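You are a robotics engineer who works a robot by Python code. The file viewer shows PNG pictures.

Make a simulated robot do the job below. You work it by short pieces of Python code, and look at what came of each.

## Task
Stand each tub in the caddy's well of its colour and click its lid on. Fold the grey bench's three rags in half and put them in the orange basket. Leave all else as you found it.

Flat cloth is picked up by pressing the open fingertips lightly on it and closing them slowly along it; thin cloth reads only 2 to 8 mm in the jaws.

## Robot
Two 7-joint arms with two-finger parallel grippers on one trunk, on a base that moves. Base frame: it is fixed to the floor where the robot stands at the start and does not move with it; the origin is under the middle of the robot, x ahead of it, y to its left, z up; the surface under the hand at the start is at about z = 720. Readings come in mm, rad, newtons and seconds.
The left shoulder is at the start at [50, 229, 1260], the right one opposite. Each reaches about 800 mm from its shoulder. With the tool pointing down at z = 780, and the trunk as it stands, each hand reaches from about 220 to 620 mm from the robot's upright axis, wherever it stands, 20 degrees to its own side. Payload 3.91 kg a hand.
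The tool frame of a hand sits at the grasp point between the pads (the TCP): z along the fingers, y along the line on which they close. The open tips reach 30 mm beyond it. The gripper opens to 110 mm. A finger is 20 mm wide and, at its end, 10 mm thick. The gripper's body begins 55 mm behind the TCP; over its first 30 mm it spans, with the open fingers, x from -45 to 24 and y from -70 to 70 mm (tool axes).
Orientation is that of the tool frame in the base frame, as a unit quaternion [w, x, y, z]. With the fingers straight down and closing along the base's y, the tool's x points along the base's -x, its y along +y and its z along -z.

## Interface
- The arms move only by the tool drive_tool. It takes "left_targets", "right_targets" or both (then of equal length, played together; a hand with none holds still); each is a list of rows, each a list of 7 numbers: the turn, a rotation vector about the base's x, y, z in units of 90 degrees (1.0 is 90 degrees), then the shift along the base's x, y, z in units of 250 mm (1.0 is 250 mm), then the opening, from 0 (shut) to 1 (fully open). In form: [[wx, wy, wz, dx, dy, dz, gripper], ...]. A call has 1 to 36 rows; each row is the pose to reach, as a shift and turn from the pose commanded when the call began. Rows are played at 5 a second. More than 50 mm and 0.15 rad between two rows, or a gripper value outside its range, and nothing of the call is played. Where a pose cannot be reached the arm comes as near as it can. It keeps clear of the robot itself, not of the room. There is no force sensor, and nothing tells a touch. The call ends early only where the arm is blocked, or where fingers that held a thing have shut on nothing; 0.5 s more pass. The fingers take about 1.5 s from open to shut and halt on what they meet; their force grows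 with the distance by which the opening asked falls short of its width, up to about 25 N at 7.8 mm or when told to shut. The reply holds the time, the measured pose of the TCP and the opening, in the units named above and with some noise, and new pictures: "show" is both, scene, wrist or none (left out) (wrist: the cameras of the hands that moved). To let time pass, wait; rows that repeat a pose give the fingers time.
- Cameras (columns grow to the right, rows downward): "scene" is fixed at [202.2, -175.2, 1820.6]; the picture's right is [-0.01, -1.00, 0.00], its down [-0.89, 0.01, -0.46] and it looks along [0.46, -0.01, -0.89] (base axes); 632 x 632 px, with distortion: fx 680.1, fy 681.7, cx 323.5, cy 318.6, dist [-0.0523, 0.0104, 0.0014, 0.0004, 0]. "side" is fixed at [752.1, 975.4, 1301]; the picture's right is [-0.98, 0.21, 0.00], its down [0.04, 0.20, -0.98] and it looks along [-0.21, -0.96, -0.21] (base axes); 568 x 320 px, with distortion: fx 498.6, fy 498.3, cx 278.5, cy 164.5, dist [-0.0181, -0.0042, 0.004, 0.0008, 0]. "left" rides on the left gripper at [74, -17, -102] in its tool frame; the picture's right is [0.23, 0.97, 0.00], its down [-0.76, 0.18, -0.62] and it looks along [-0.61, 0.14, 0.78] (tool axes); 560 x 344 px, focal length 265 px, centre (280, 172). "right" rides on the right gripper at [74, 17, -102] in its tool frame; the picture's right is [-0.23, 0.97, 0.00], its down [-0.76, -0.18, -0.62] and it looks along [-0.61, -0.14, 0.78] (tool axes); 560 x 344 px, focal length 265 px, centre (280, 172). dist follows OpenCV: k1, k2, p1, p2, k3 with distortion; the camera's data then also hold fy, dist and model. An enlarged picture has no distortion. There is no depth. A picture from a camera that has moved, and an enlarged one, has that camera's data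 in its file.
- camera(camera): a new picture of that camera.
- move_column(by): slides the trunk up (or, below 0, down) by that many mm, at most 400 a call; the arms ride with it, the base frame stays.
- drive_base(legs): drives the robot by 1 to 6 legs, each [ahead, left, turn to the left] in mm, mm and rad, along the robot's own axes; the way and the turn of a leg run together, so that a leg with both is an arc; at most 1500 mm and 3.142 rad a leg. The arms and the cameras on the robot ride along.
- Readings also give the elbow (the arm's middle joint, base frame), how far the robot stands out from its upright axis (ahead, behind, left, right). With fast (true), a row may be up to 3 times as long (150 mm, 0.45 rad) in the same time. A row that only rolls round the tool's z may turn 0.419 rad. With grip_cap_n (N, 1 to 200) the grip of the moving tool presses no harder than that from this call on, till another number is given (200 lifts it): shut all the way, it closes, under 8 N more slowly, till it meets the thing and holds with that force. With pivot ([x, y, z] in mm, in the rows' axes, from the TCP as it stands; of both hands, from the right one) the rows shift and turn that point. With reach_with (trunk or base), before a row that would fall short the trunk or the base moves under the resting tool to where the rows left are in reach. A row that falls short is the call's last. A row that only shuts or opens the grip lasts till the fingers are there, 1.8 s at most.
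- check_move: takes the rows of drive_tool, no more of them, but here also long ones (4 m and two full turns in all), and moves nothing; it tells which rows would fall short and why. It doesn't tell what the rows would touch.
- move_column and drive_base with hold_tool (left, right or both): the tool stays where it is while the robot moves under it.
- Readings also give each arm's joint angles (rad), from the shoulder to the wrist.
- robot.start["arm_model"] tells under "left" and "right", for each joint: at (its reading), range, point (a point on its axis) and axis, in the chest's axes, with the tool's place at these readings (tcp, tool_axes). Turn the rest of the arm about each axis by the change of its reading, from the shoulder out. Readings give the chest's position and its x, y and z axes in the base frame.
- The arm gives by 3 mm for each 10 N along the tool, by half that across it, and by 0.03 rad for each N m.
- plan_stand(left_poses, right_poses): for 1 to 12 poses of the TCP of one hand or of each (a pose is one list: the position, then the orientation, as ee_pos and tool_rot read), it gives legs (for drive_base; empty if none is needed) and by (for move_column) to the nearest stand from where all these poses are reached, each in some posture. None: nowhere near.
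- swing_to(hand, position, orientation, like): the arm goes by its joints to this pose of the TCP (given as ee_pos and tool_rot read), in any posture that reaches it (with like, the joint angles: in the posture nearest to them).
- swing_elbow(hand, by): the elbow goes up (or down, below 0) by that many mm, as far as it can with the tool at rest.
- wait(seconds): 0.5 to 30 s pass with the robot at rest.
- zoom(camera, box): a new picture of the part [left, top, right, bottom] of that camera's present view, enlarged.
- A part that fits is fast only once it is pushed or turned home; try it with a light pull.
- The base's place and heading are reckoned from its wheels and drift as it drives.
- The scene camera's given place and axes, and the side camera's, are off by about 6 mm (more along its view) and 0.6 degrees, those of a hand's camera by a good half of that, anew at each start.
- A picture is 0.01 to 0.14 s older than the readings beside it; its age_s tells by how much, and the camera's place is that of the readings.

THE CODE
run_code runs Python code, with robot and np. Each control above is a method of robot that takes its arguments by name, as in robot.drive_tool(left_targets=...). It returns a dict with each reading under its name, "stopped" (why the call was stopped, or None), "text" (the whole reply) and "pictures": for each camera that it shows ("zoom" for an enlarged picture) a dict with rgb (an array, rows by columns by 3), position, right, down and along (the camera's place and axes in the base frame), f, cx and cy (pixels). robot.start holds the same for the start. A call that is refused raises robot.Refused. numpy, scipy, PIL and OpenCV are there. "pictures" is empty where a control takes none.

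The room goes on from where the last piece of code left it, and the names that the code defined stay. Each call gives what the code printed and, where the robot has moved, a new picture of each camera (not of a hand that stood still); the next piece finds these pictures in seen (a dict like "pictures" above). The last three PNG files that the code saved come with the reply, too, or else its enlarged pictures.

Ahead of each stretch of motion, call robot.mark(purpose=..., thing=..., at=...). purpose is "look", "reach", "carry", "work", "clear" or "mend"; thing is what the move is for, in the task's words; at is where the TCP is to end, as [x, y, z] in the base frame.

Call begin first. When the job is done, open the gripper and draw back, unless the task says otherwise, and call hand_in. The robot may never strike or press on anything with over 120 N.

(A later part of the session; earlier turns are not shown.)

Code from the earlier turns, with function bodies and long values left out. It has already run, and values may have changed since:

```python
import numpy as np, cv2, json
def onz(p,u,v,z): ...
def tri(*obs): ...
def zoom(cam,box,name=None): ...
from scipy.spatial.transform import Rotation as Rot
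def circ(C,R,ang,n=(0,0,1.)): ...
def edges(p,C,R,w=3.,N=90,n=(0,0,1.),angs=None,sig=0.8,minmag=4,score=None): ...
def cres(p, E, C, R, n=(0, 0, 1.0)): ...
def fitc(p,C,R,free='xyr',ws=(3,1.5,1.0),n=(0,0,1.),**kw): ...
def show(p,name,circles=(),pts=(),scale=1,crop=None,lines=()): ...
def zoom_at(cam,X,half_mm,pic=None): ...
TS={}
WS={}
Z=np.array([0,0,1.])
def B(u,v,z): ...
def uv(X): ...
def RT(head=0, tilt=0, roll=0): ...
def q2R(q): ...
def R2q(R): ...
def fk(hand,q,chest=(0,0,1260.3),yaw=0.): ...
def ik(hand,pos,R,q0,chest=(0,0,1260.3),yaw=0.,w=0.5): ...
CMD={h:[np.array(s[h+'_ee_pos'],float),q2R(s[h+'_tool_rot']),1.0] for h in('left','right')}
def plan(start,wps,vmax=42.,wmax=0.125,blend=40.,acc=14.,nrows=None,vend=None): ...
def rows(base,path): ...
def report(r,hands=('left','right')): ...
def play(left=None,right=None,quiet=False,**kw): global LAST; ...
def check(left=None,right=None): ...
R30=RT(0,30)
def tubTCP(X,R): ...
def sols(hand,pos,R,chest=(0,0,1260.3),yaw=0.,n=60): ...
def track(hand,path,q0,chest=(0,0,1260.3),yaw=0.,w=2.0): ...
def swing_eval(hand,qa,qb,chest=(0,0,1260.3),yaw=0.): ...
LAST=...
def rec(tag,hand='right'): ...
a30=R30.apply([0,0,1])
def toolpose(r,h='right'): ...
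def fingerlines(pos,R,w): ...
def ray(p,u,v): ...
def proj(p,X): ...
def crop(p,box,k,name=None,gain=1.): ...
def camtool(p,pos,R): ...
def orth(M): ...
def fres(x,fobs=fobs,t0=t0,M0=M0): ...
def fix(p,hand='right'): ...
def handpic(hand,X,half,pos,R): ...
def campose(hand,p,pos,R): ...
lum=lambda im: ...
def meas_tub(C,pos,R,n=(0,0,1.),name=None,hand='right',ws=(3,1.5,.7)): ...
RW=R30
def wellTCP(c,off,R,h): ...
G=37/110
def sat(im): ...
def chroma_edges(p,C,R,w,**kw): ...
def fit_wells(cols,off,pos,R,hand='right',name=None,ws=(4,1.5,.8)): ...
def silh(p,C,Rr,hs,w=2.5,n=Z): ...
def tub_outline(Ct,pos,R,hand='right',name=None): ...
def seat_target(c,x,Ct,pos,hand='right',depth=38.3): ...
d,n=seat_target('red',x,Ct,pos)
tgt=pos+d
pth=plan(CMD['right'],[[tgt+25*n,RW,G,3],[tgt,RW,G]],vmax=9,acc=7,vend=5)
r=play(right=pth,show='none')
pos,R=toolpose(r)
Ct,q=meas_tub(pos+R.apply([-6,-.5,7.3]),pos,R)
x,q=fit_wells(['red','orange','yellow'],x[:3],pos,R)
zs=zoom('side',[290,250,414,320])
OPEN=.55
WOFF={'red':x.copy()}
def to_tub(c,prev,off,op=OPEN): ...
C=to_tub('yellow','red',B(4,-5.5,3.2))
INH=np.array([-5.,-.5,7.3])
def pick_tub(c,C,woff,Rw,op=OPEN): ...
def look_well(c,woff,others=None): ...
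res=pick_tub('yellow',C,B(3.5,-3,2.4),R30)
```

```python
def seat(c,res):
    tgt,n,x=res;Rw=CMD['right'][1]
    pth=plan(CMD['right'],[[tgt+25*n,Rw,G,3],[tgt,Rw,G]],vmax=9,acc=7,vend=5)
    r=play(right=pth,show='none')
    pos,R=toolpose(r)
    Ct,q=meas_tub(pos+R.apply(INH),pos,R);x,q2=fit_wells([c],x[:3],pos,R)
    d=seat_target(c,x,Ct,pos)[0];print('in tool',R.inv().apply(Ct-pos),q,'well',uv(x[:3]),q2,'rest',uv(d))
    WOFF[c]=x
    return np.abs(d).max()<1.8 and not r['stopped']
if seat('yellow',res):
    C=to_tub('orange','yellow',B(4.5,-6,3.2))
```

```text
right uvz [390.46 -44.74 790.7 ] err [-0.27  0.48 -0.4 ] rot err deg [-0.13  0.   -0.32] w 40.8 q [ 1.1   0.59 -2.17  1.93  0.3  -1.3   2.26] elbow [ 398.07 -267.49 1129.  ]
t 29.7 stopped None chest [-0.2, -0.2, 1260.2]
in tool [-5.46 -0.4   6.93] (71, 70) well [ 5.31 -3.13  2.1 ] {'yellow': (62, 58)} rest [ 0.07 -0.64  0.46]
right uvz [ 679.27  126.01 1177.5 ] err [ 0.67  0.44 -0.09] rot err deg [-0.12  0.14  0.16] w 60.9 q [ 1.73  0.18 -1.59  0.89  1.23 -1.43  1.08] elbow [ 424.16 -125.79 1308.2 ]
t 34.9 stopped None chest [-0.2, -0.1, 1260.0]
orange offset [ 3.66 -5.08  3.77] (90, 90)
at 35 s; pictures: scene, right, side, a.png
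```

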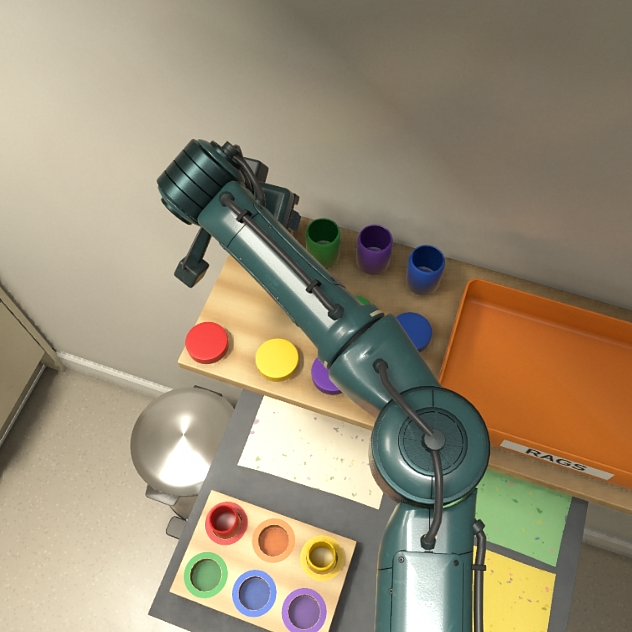

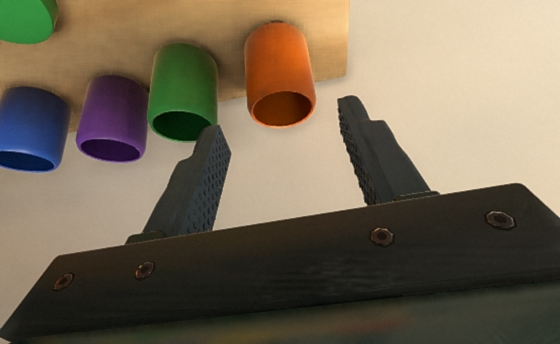

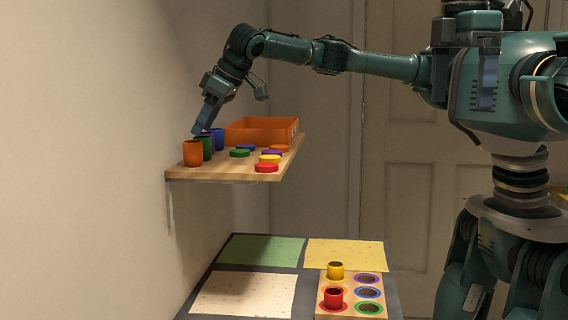

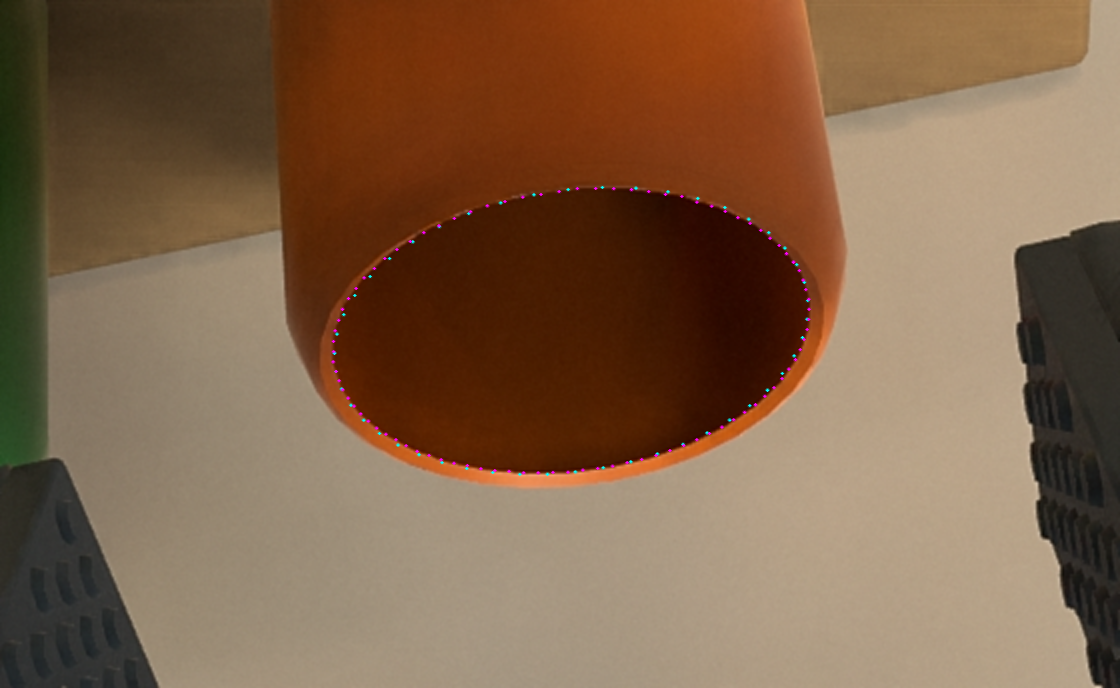

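```python
res=pick_tub('orange',C,B(5.5,-2.8,2.3),R30,op=.48)
```

```text
width 41.1 None
right uvz [390.55  33.56 824.3 ] err [ 0.17  0.48 -0.36] rot err deg [-0.13 -0.11  0.04] w 41.1 q [ 1.17  0.39 -2.09  1.87  0.49 -1.4   2.23] elbow [ 410.51 -202.24 1136.1 ]
t 41.3 stopped None chest [-0.2, -0.3, 1260.2]
tub [398.59  33.16 820.79] (72, 65) in tool [-5.18 -0.4   7.07]
well [ 5.12 -2.68  2.53] [0.59 0.04 0.  ] {'orange': (52, 50)}
outline 0.6150000000000005 21.975
shift [ -0.24  -0.35 -32.46]
at 41 s; pictures: scene, right, side, b.png, a.png, c.png
```

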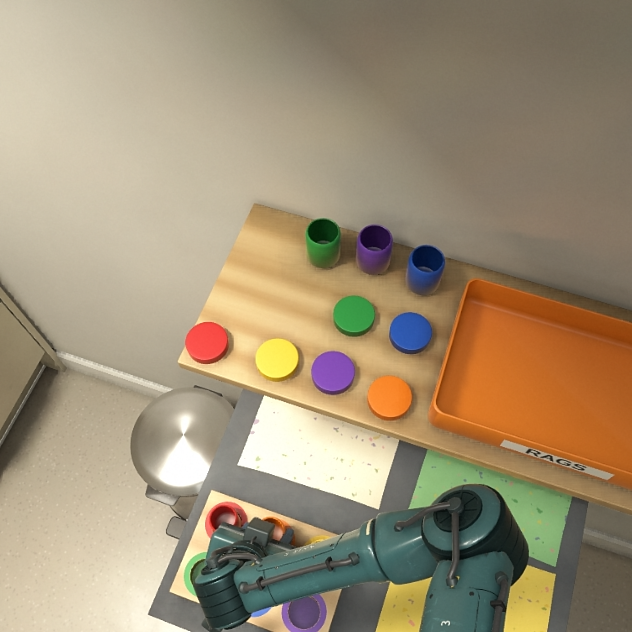

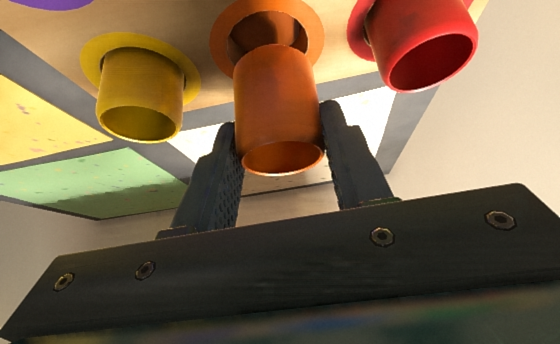

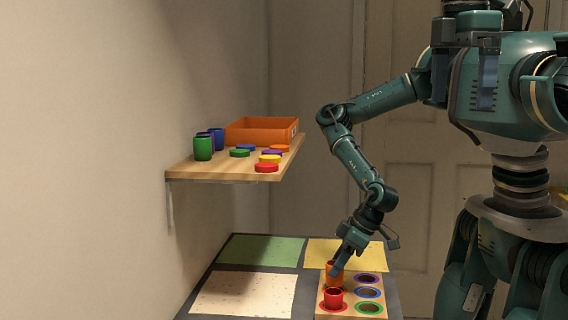

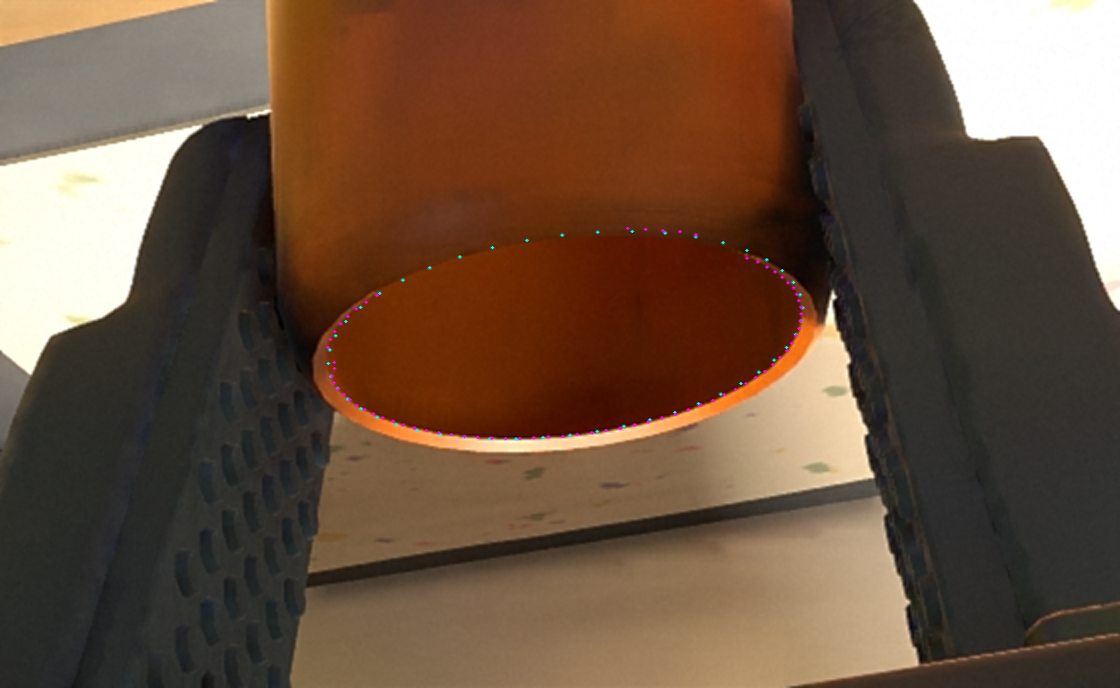

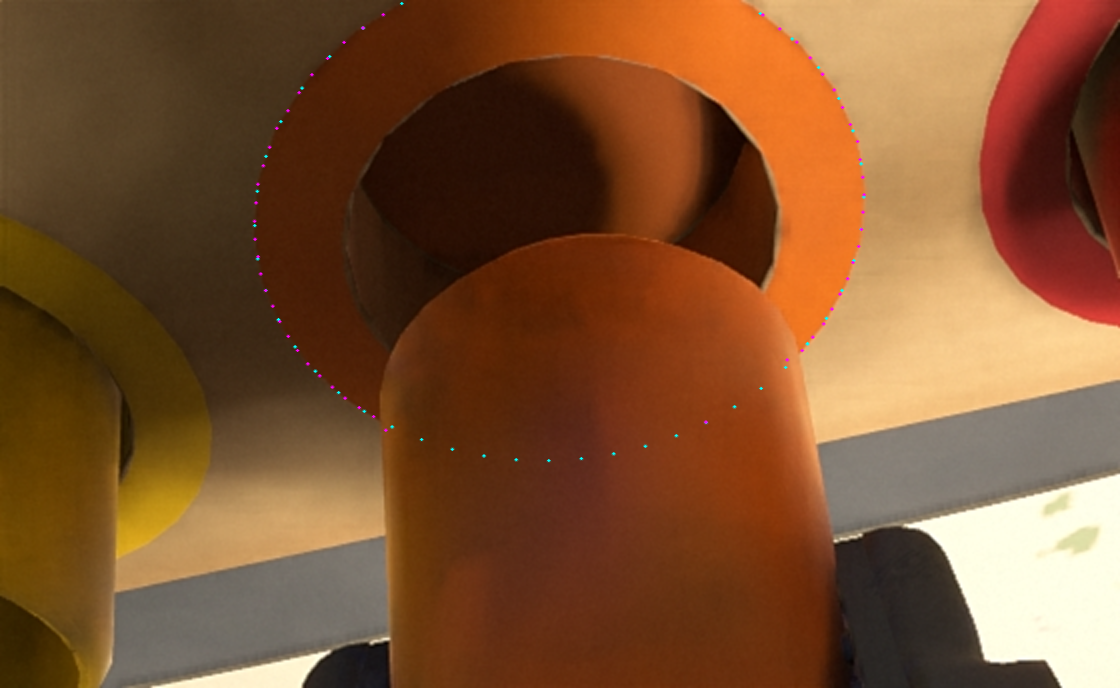

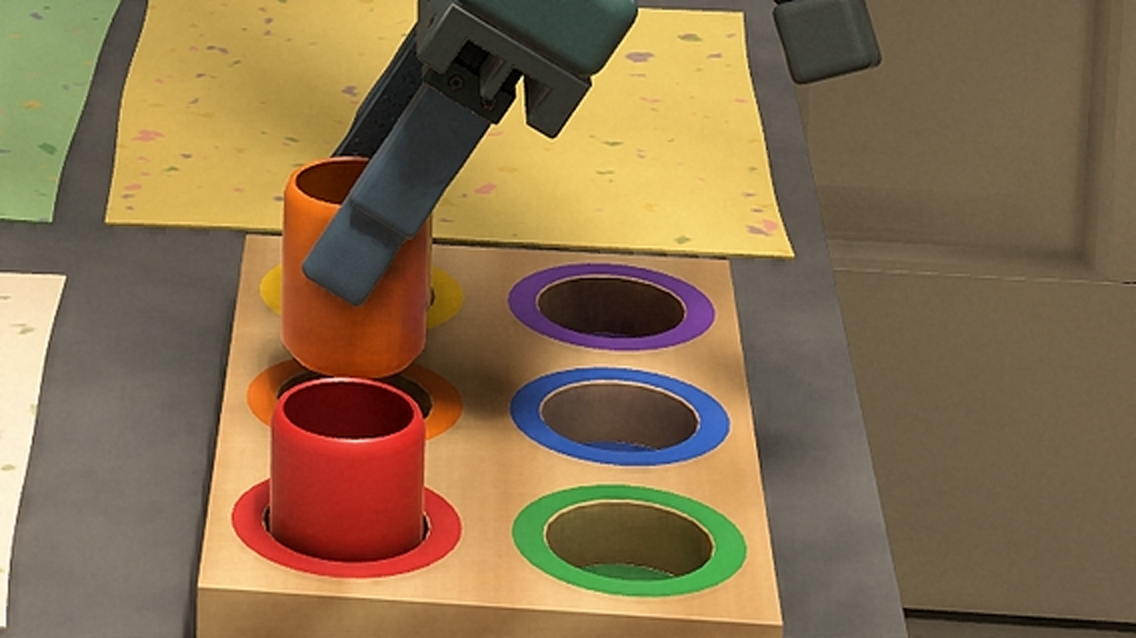

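```python
if seat('orange',res):
    C=to_tub('green','orange',B(3.7,-4.7,3.7),op=.49)
```

```text
right uvz [390.47  33.21 791.8 ] err [ 0.15 -0.06 -0.04] rot err deg [-0.24 -0.09  0.01] w 41.1 q [ 1.11  0.36 -2.12  1.77  0.45 -1.34  2.25] elbow [ 402.34 -194.48 1120.  ]
t 42.6 stopped None chest [-0.2, -0.2, 1260.0]
in tool [-5.12 -0.4   7.  ] (72, 63) well [ 5.46 -2.96  2.3 ] {'orange': (65, 61)} rest [ 0.29 -0.24 -0.22]
right uvz [ 675.79   60.42 1177.6 ] err [ 0.03  0.02 -0.49] rot err deg [-0.2   0.16  0.02] w 54.0 q [ 1.73  0.41 -1.58  1.17  1.22 -1.45  1.12] elbow [ 432.47 -198.25 1308.1 ]
t 47.3 stopped None chest [-0.1, -0.2, 1260.8]
green offset [ 2.97 -4.95  3.95] (90, 90)
at 47 s; pictures: scene, right, side, a.png
```

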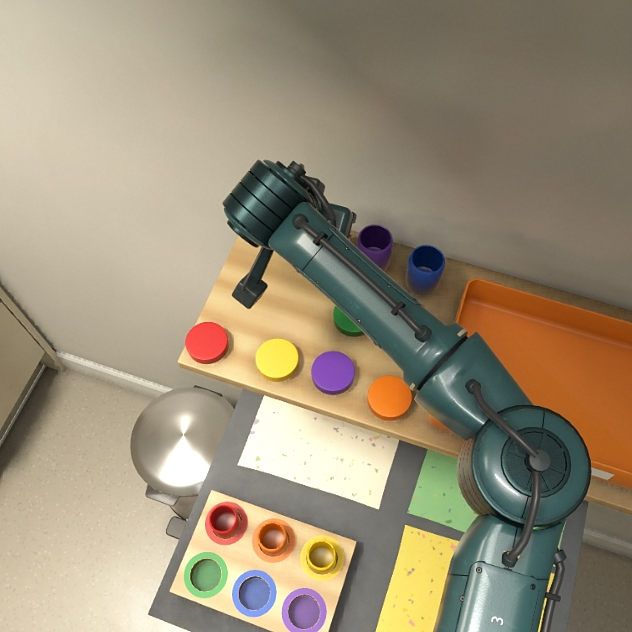

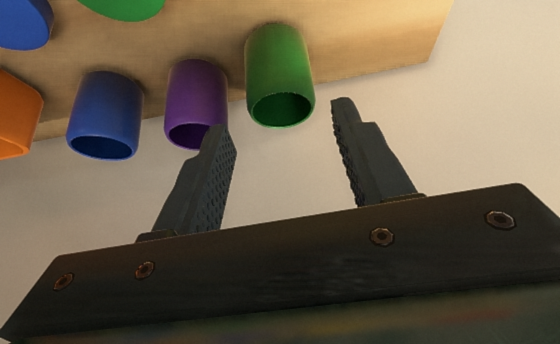

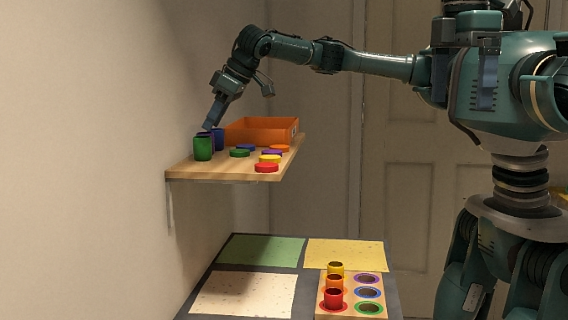

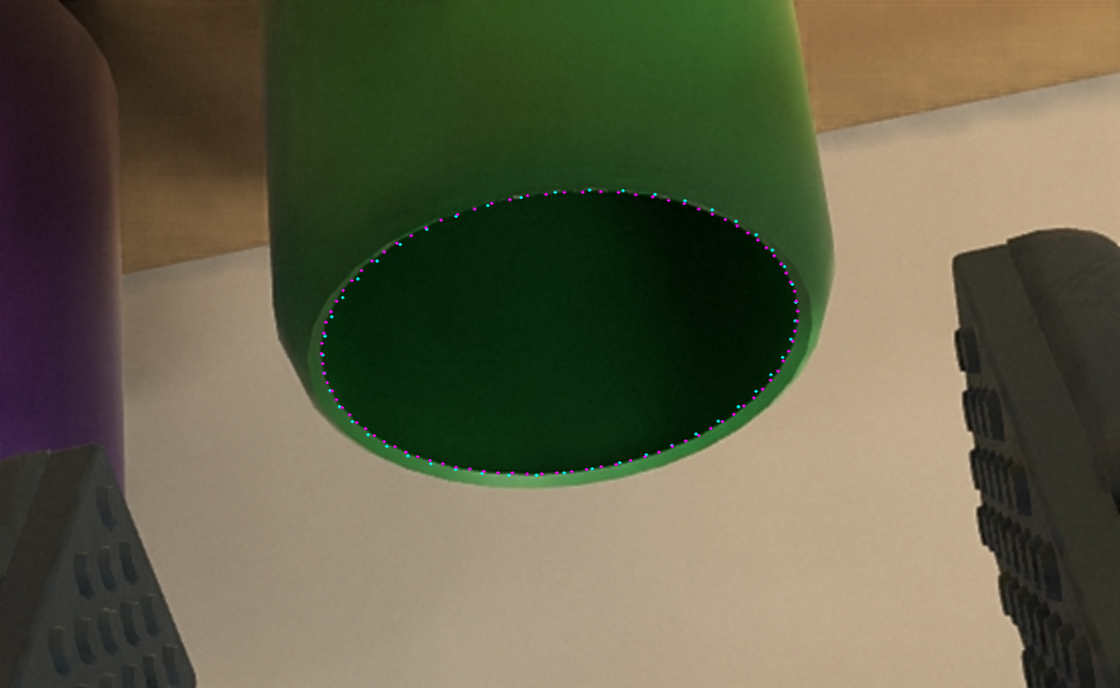

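```python
for c in('green','blue','purple'):
    for hd in(0,15,30):
        Rw=RT(hd,30);hov=wellTCP(c,B(5.3,-2.8,2.3),Rw,13);v_=uv(hov)[1]
        print(c,hd,check(right=[[B(600,30,1183),R30,G],[B(440,v_,1170),R30,G],[B(405,v_,1010),Rw,G],[hov+90*Z,Rw,G],[hov,Rw,G],[hov-33*Z,Rw,G]]))
```

```text
green 0 every row is in reach
green 15 every row is in reach
green 30 every row is in reach
blue 0 every row is in reach
blue 15 every row is in reach
blue 30 every row is in reach
purple 0 every row is in reach
purple 15 every row is in reach
purple 30 right hand would fall short: row 4 (row 4: joint 4 at its end (1 is at the shoulder); short by 78.0 mm and 0.0 rad; another posture of the arm reaches the last pose; with reach_with the robot looks for a place from which the rows are in reach)
at 47 s; pictures: scene, side
```

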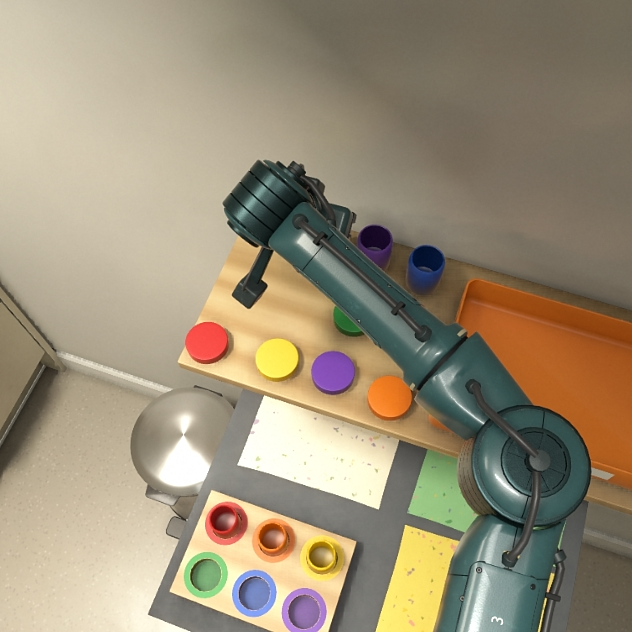

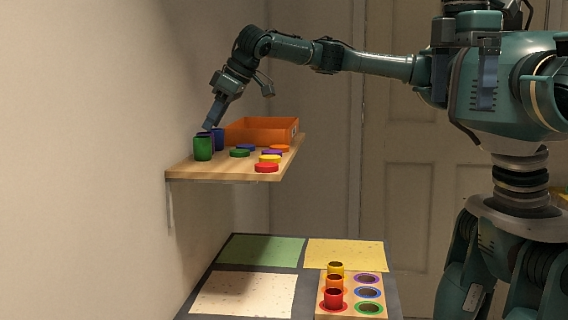

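```python
res=pick_tub('green',C,B(5.3,-2.2,2.3),R30,op=.48)
```

```text
width 41.1 None
right uvz [310.05 111.55 824.2 ] err [ 0.21 -0.27 -0.46] rot err deg [ 0.1   0.19 -0.16] w 40.8 q [ 1.15  0.04 -2.13  1.75  0.63 -1.51  2.41] elbow [ 385.5   -96.39 1124.1 ]
t 53.7 stopped None chest [-0.2, -0.2, 1260.0]
tub [318.53 111.   820.79] (77, 75) in tool [-5.66 -0.52  7.17]
well [ 5.45 -3.    1.75] [0.37 0.09 0.  ] {'green': (49, 49)}
outline 0.5650000000000005 22.195000000000004
shift [ -0.47  -0.29 -33.24]
at 54 s; pictures: scene, right, side, b.png, a.png, c.png
```

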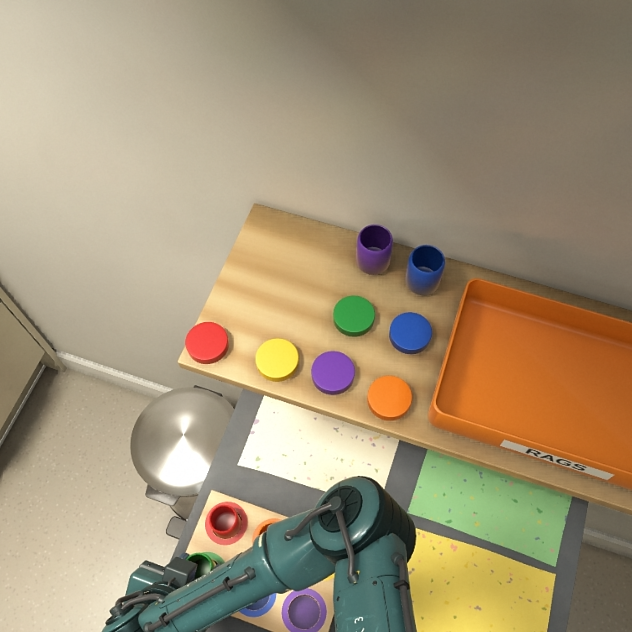

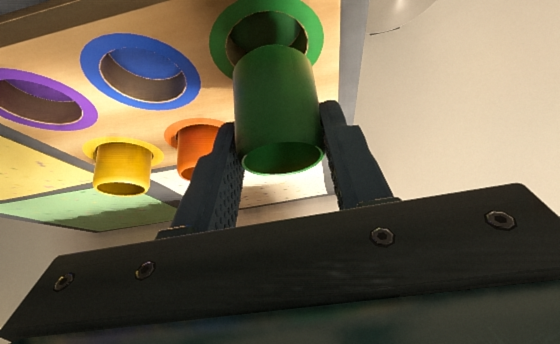

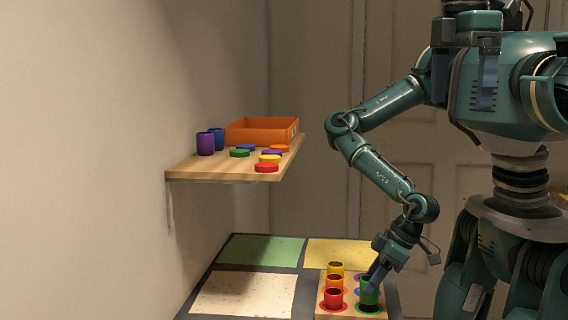

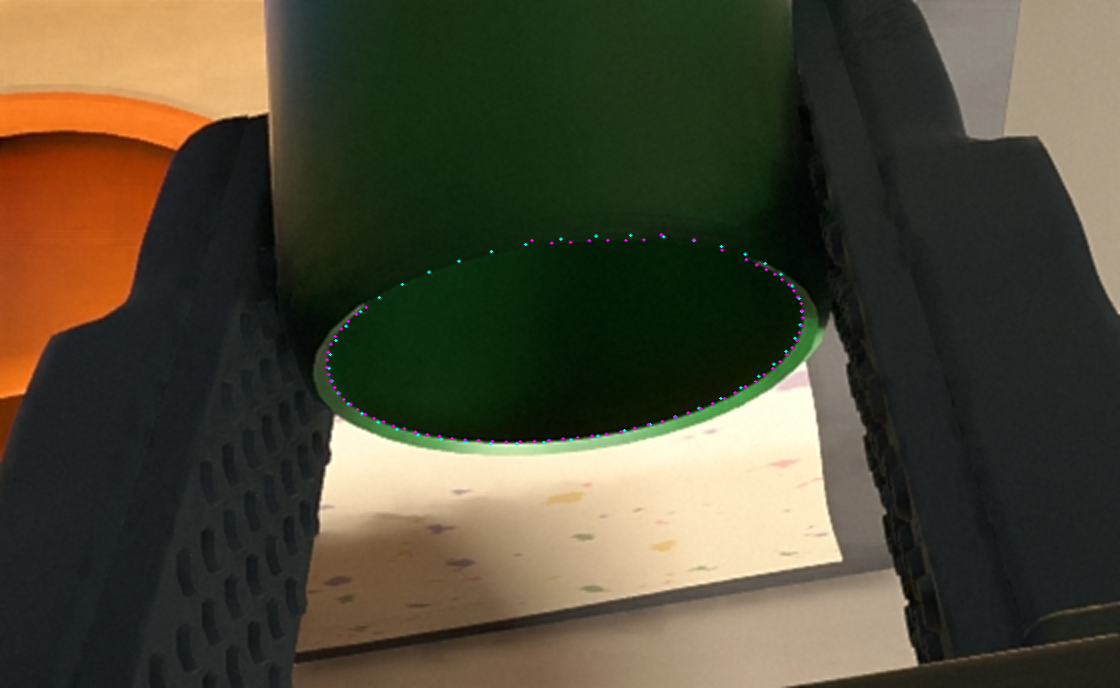

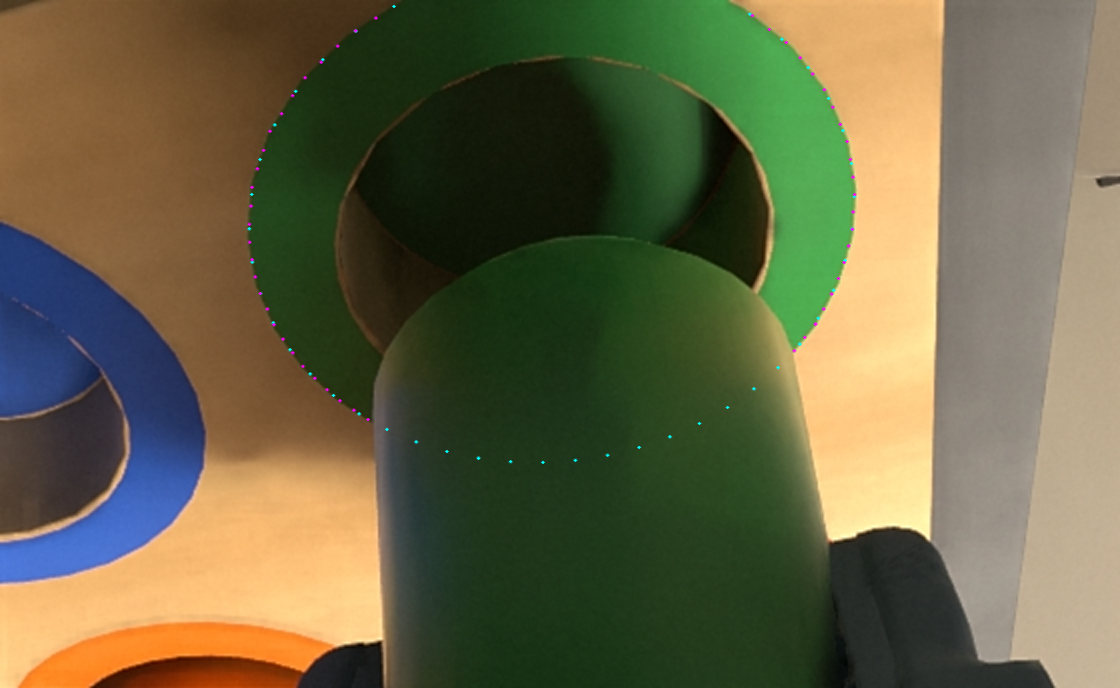

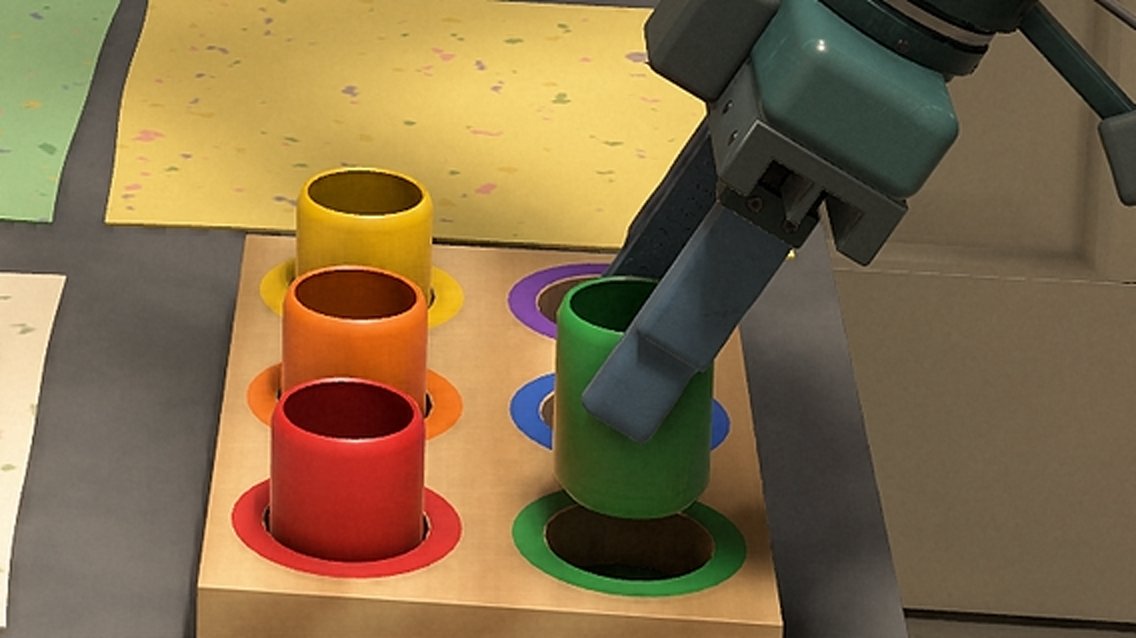

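```python
res=(res[0]+B(.3,0,0),res[1],res[2])
if seat('green',res):
    C=to_tub('purple','green',B(3,-4.7,4),op=.49)
```

```text
right uvz [309.92 111.61 790.8 ] err [ 0.16  0.31 -0.16] rot err deg [ 0.1   0.19 -0.16] w 40.8 q [ 1.08  0.02 -2.16  1.65  0.58 -1.46  2.4 ] elbow [ 374.52  -95.19 1104.9 ]
t 55.2 stopped None chest [-0.2, -0.2, 1260.0]
in tool [-5.88 -0.57  7.38] (78, 78) well [ 5.78 -3.37  1.58] {'green': (67, 61)} rest [-0.13 -0.7   0.07]
right uvz [ 687.08   -3.6  1178.2 ] err [ 0.07 -0.02 -0.19] rot err deg [ 0.22 -0.06  0.12] w 53.7 q [ 1.8   0.59 -1.68  1.29  1.29 -1.38  1.07] elbow [ 425.9  -253.05 1318.  ]
t 60.3 stopped None chest [-0.2, -0.2, 1259.9]
purple offset [ 2.44 -4.44  4.54] (90, 90)
at 60 s; pictures: scene, right, side, a.png
```

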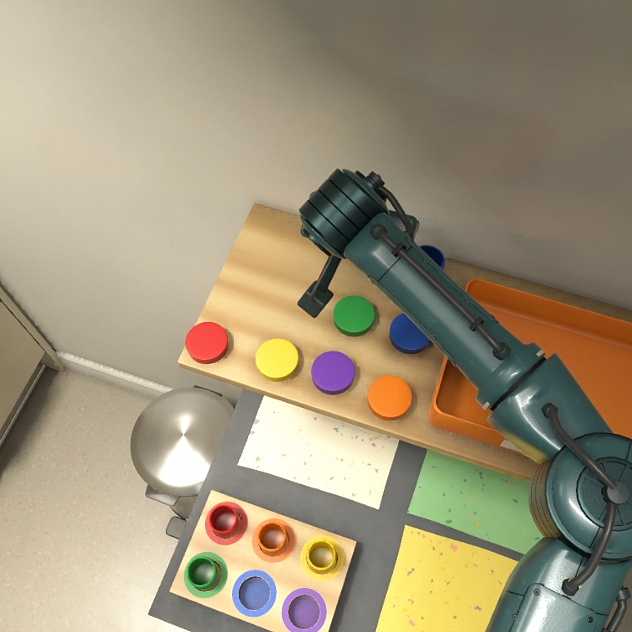

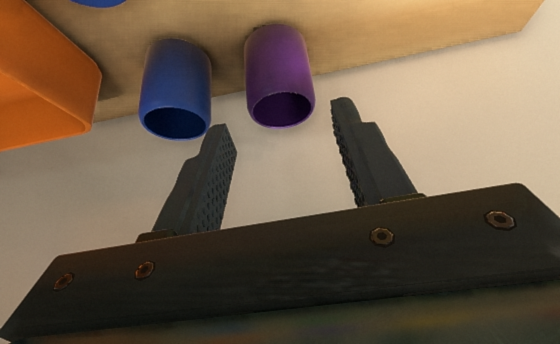

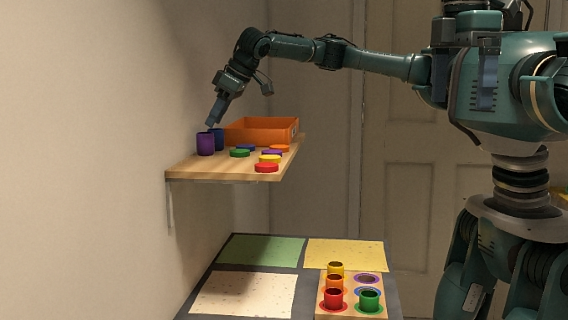

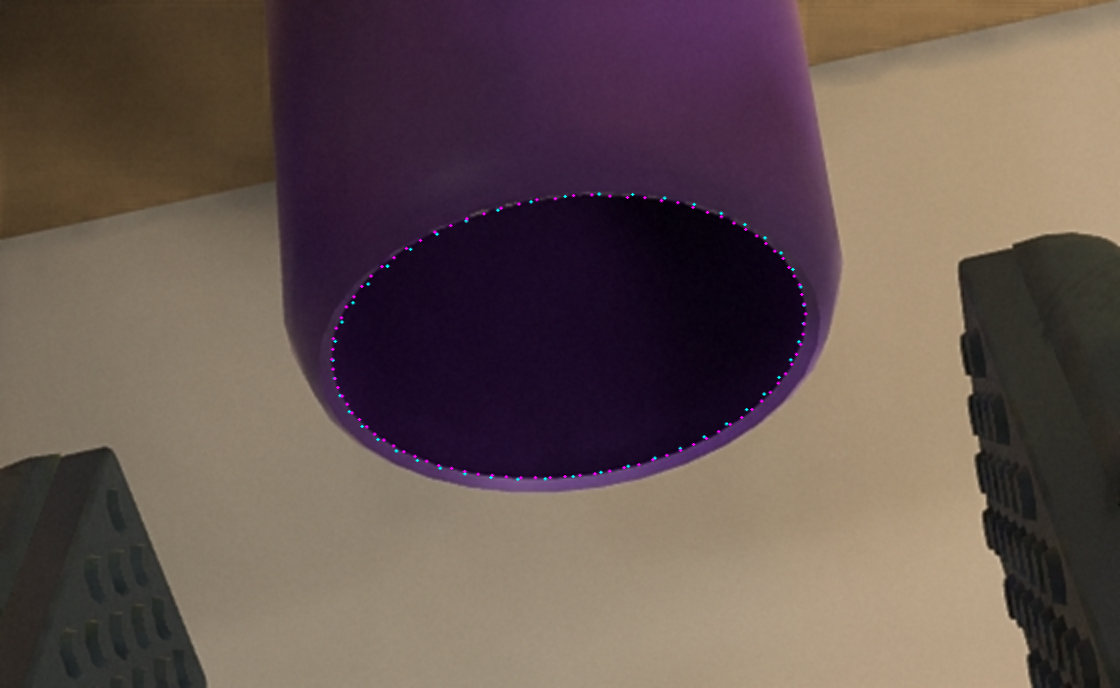

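```python
res=pick_tub('purple',C,B(5.3,-2.4,1.6),R30,op=.49)
```

```text
width 41.1 None
right uvz [310.34 -45.52 823.6 ] err [-0.1  -0.42 -0.36] rot err deg [ 0.11 -0.04  0.09] w 40.8 q [ 1.01  0.56 -2.16  2.15  0.23 -1.58  2.35] elbow [ 387.87 -262.6  1106.1 ]
t 66.7 stopped None chest [-0.1, -0.1, 1260.0]
tub [319.46 -45.86 820.3 ] (75, 74) in tool [-6.24 -0.36  7.41]
well [ 5.39 -3.27  0.79] [ 0.31 -0.12 -0.  ] {'purple': (49, 49)}
outline 0.40500000000000036 22.075000000000003
shift [ -1.07  -0.32 -33.72]
at 67 s; pictures: scene, right, side, b.png, a.png, c.png
```

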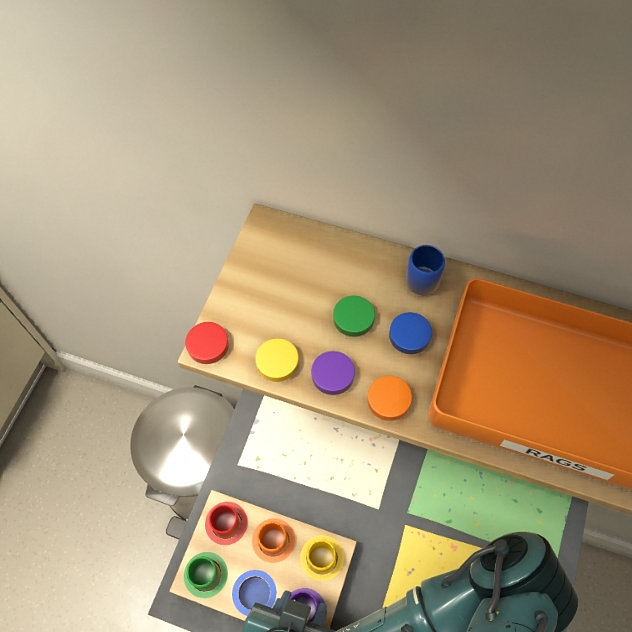

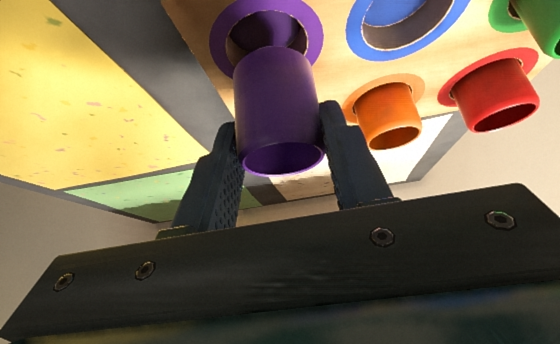

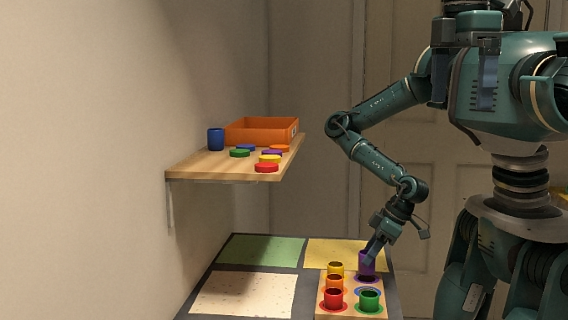

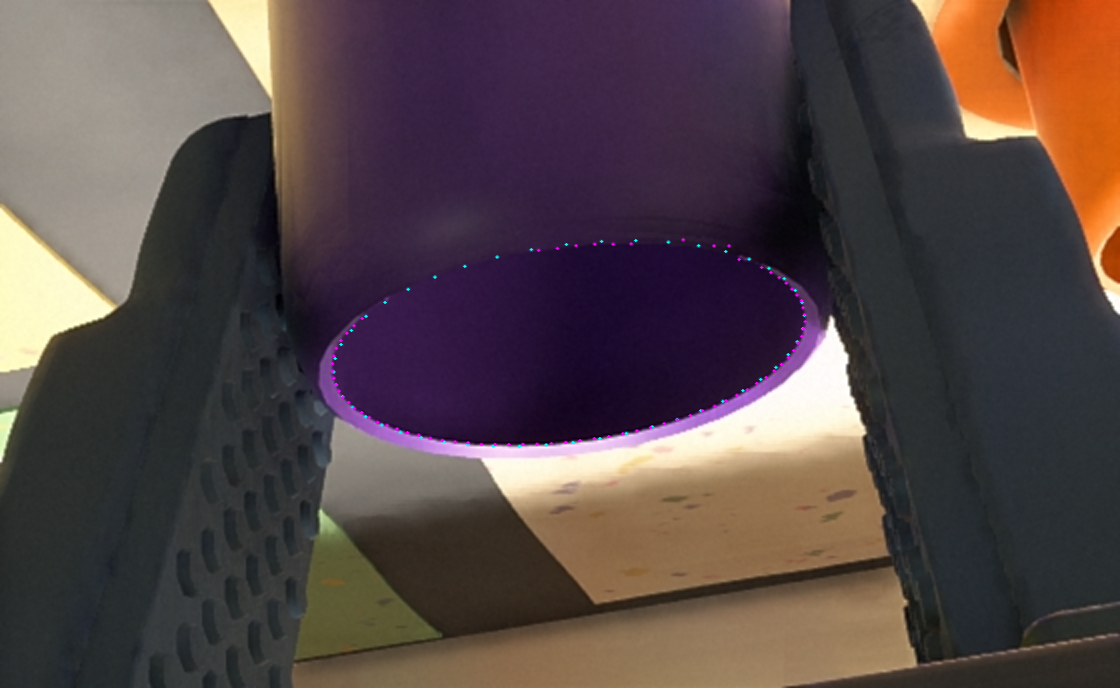

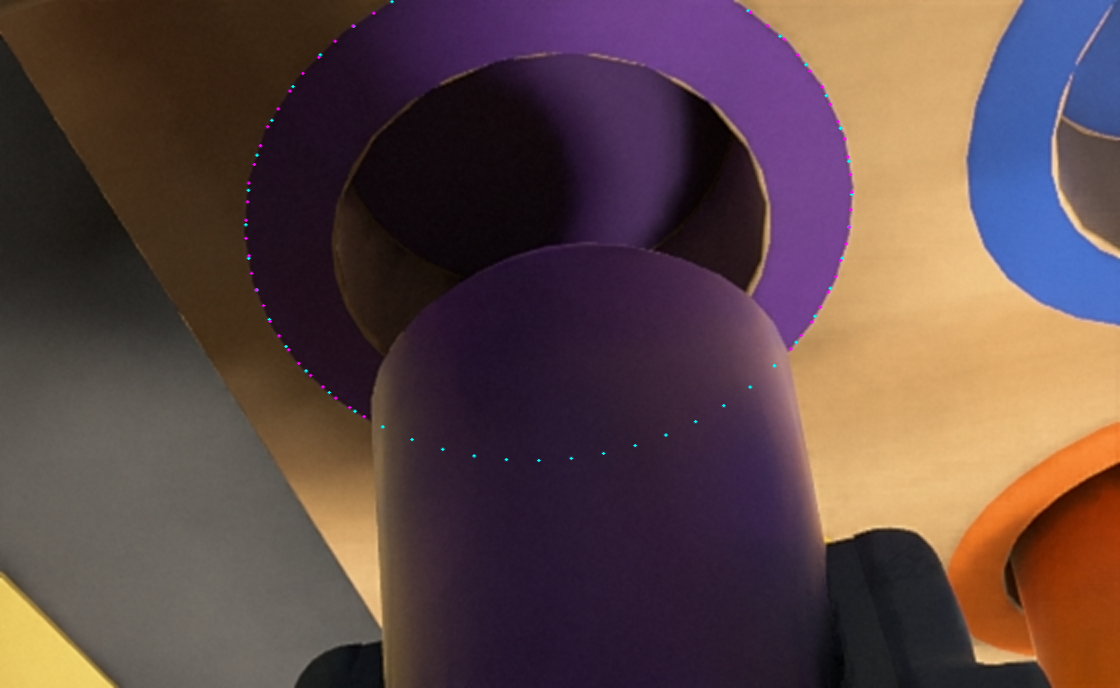

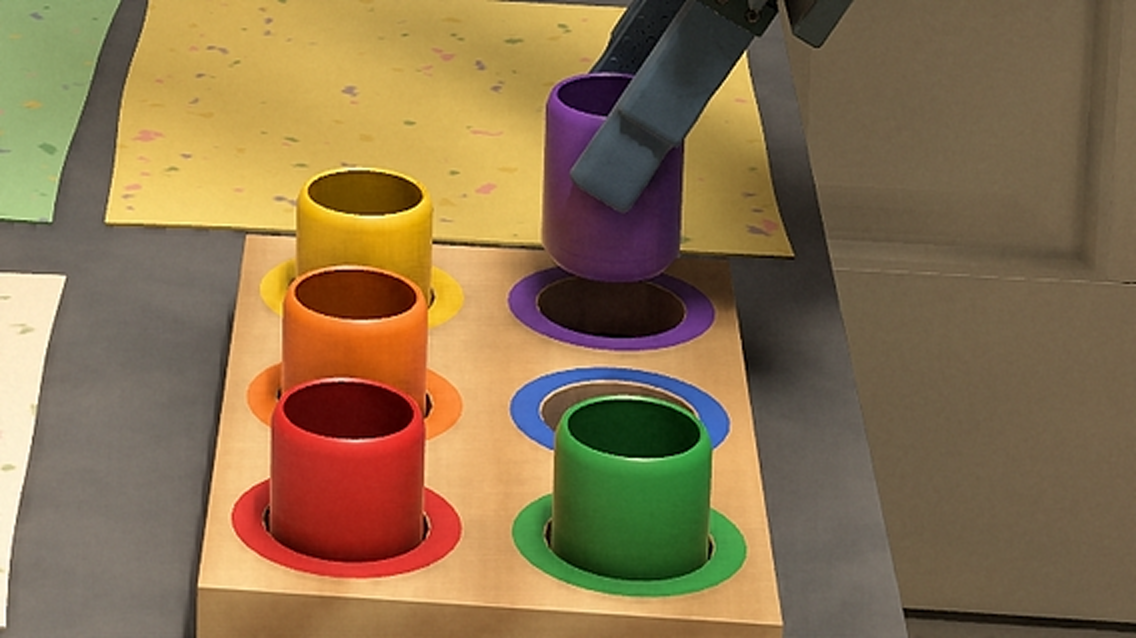

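```python
zbk=zoom('scene',[412,265,632,485]);zbs=zoom('side',[215,108,315,164],'b.png')
print('basket far-left',[uv(onz(zbk,168,46,z_)) for z_ in(1115,1125)],'near-left',[uv(onz(zbk,64,405,z_)) for z_ in(1115,1125)])
res=(res[0]+B(.3,0,0),res[1],res[2])
if seat('purple',res):
    C=to_tub('blue','purple',B(2.3,-4,4.6),op=.49)
```

```text
basket far-left [array([ 705.51, -125.27, 1115.  ]), array([ 699.05, -124.84, 1125.  ])] near-left [array([ 534.17, -125.17, 1115.  ]), array([ 530.15, -124.75, 1125.  ])]
right uvz [309.38 -46.09 789.6 ] err [-0.26 -0.16 -0.28] rot err deg [ 0.11 -0.04  0.09] w 40.8 q [ 0.94  0.54 -2.17  2.04  0.18 -1.52  2.36] elbow [ 378.46 -259.87 1090.  ]
t 68.2 stopped None chest [-0.2, -0.2, 1260.0]
in tool [-6.36 -0.39  7.54] (75, 74) well [ 5.75 -2.74  1.26] {'purple': (59, 57)} rest [0.21 0.78 0.81]
right uvz [ 678.37  -71.74 1178.4 ] err [-0.02 -0.22 -0.59] rot err deg [-0.1  -0.11 -0.07] w 53.7 q [ 1.77  0.79 -1.61  1.46  1.25 -1.41  1.03] elbow [ 410.02 -314.12 1304.9 ]
t 73.3 stopped None chest [-0.3, -0.2, 1260.8]
blue offset [ 2.29 -4.2   4.55] (90, 90)
at 73 s; pictures: scene, right, side, b.png, a.png
```

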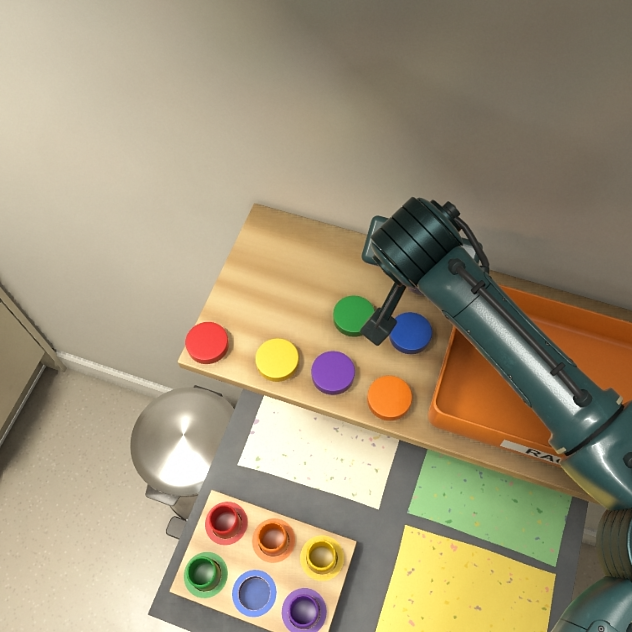

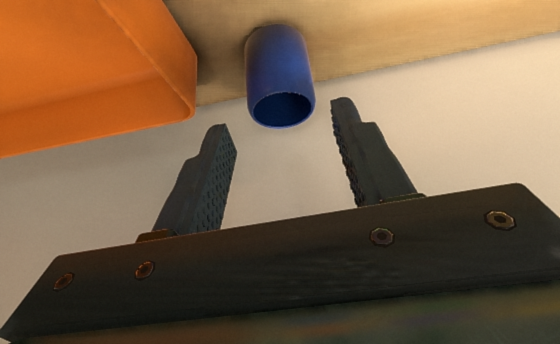

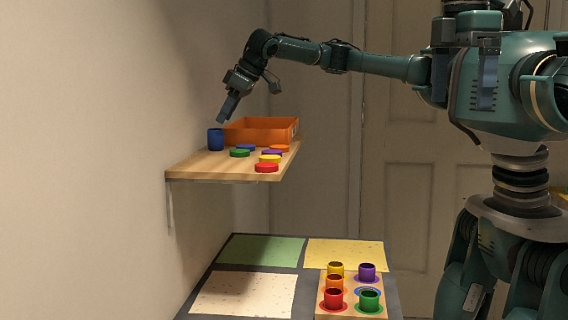

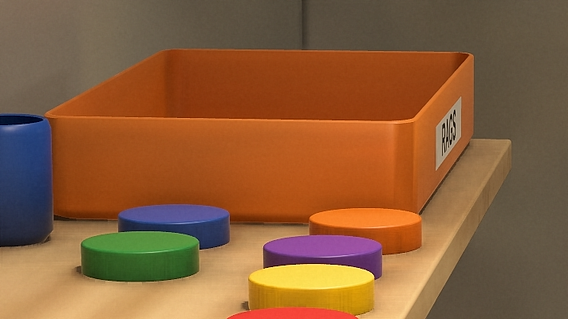

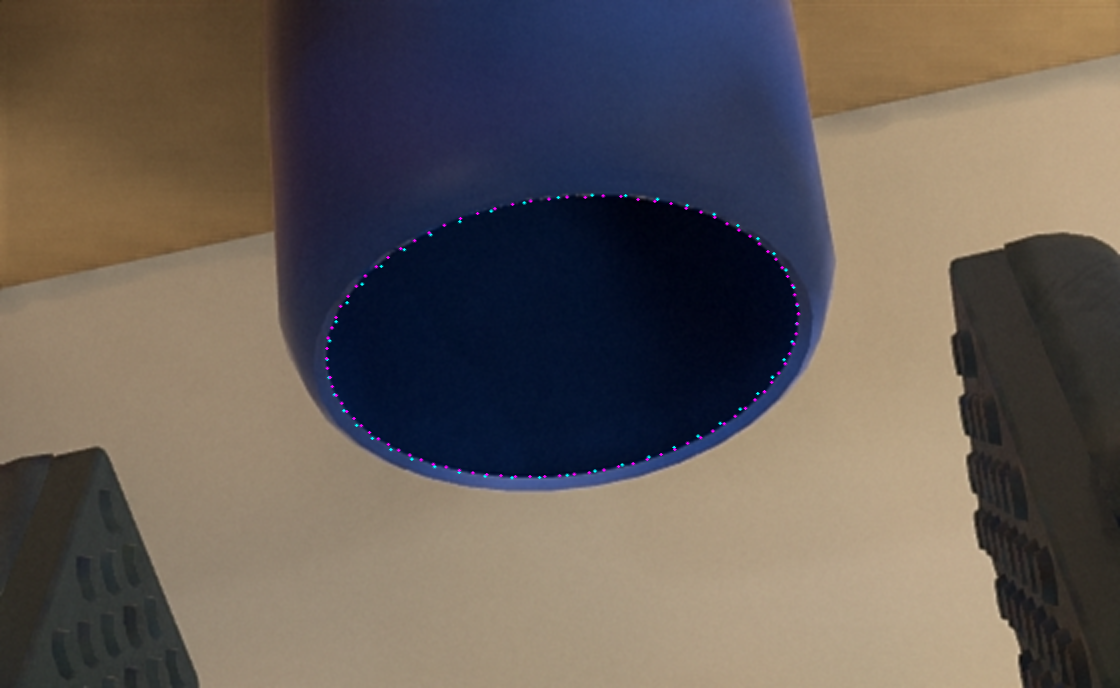

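```python
res=pick_tub('blue',C,B(5,-2.6,1.4),R30,op=.49)
```

```text
width 41.1 None
right uvz [309.39  33.04 823.5 ] err [-0.29  0.15 -0.26] rot err deg [-0.07 -0.12 -0.18] w 40.8 q [ 1.12  0.26 -2.18  1.98  0.46 -1.57  2.45] elbow [ 399.1  -165.85 1117.1 ]
t 79.7 stopped None chest [-0.2, -0.1, 1260.2]
tub [317.67  32.61 820.56] (73, 73) in tool [-5.68 -0.4   6.7 ]
well [ 5.4  -2.9   1.59] [ 0.25 -0.07  0.  ] {'blue': (51, 51)}
outline 0.41500000000000037 21.965000000000003
shift [  0.46  -0.09 -33.17]
at 80 s; pictures: scene, right, side, b.png, a.png, c.png
```

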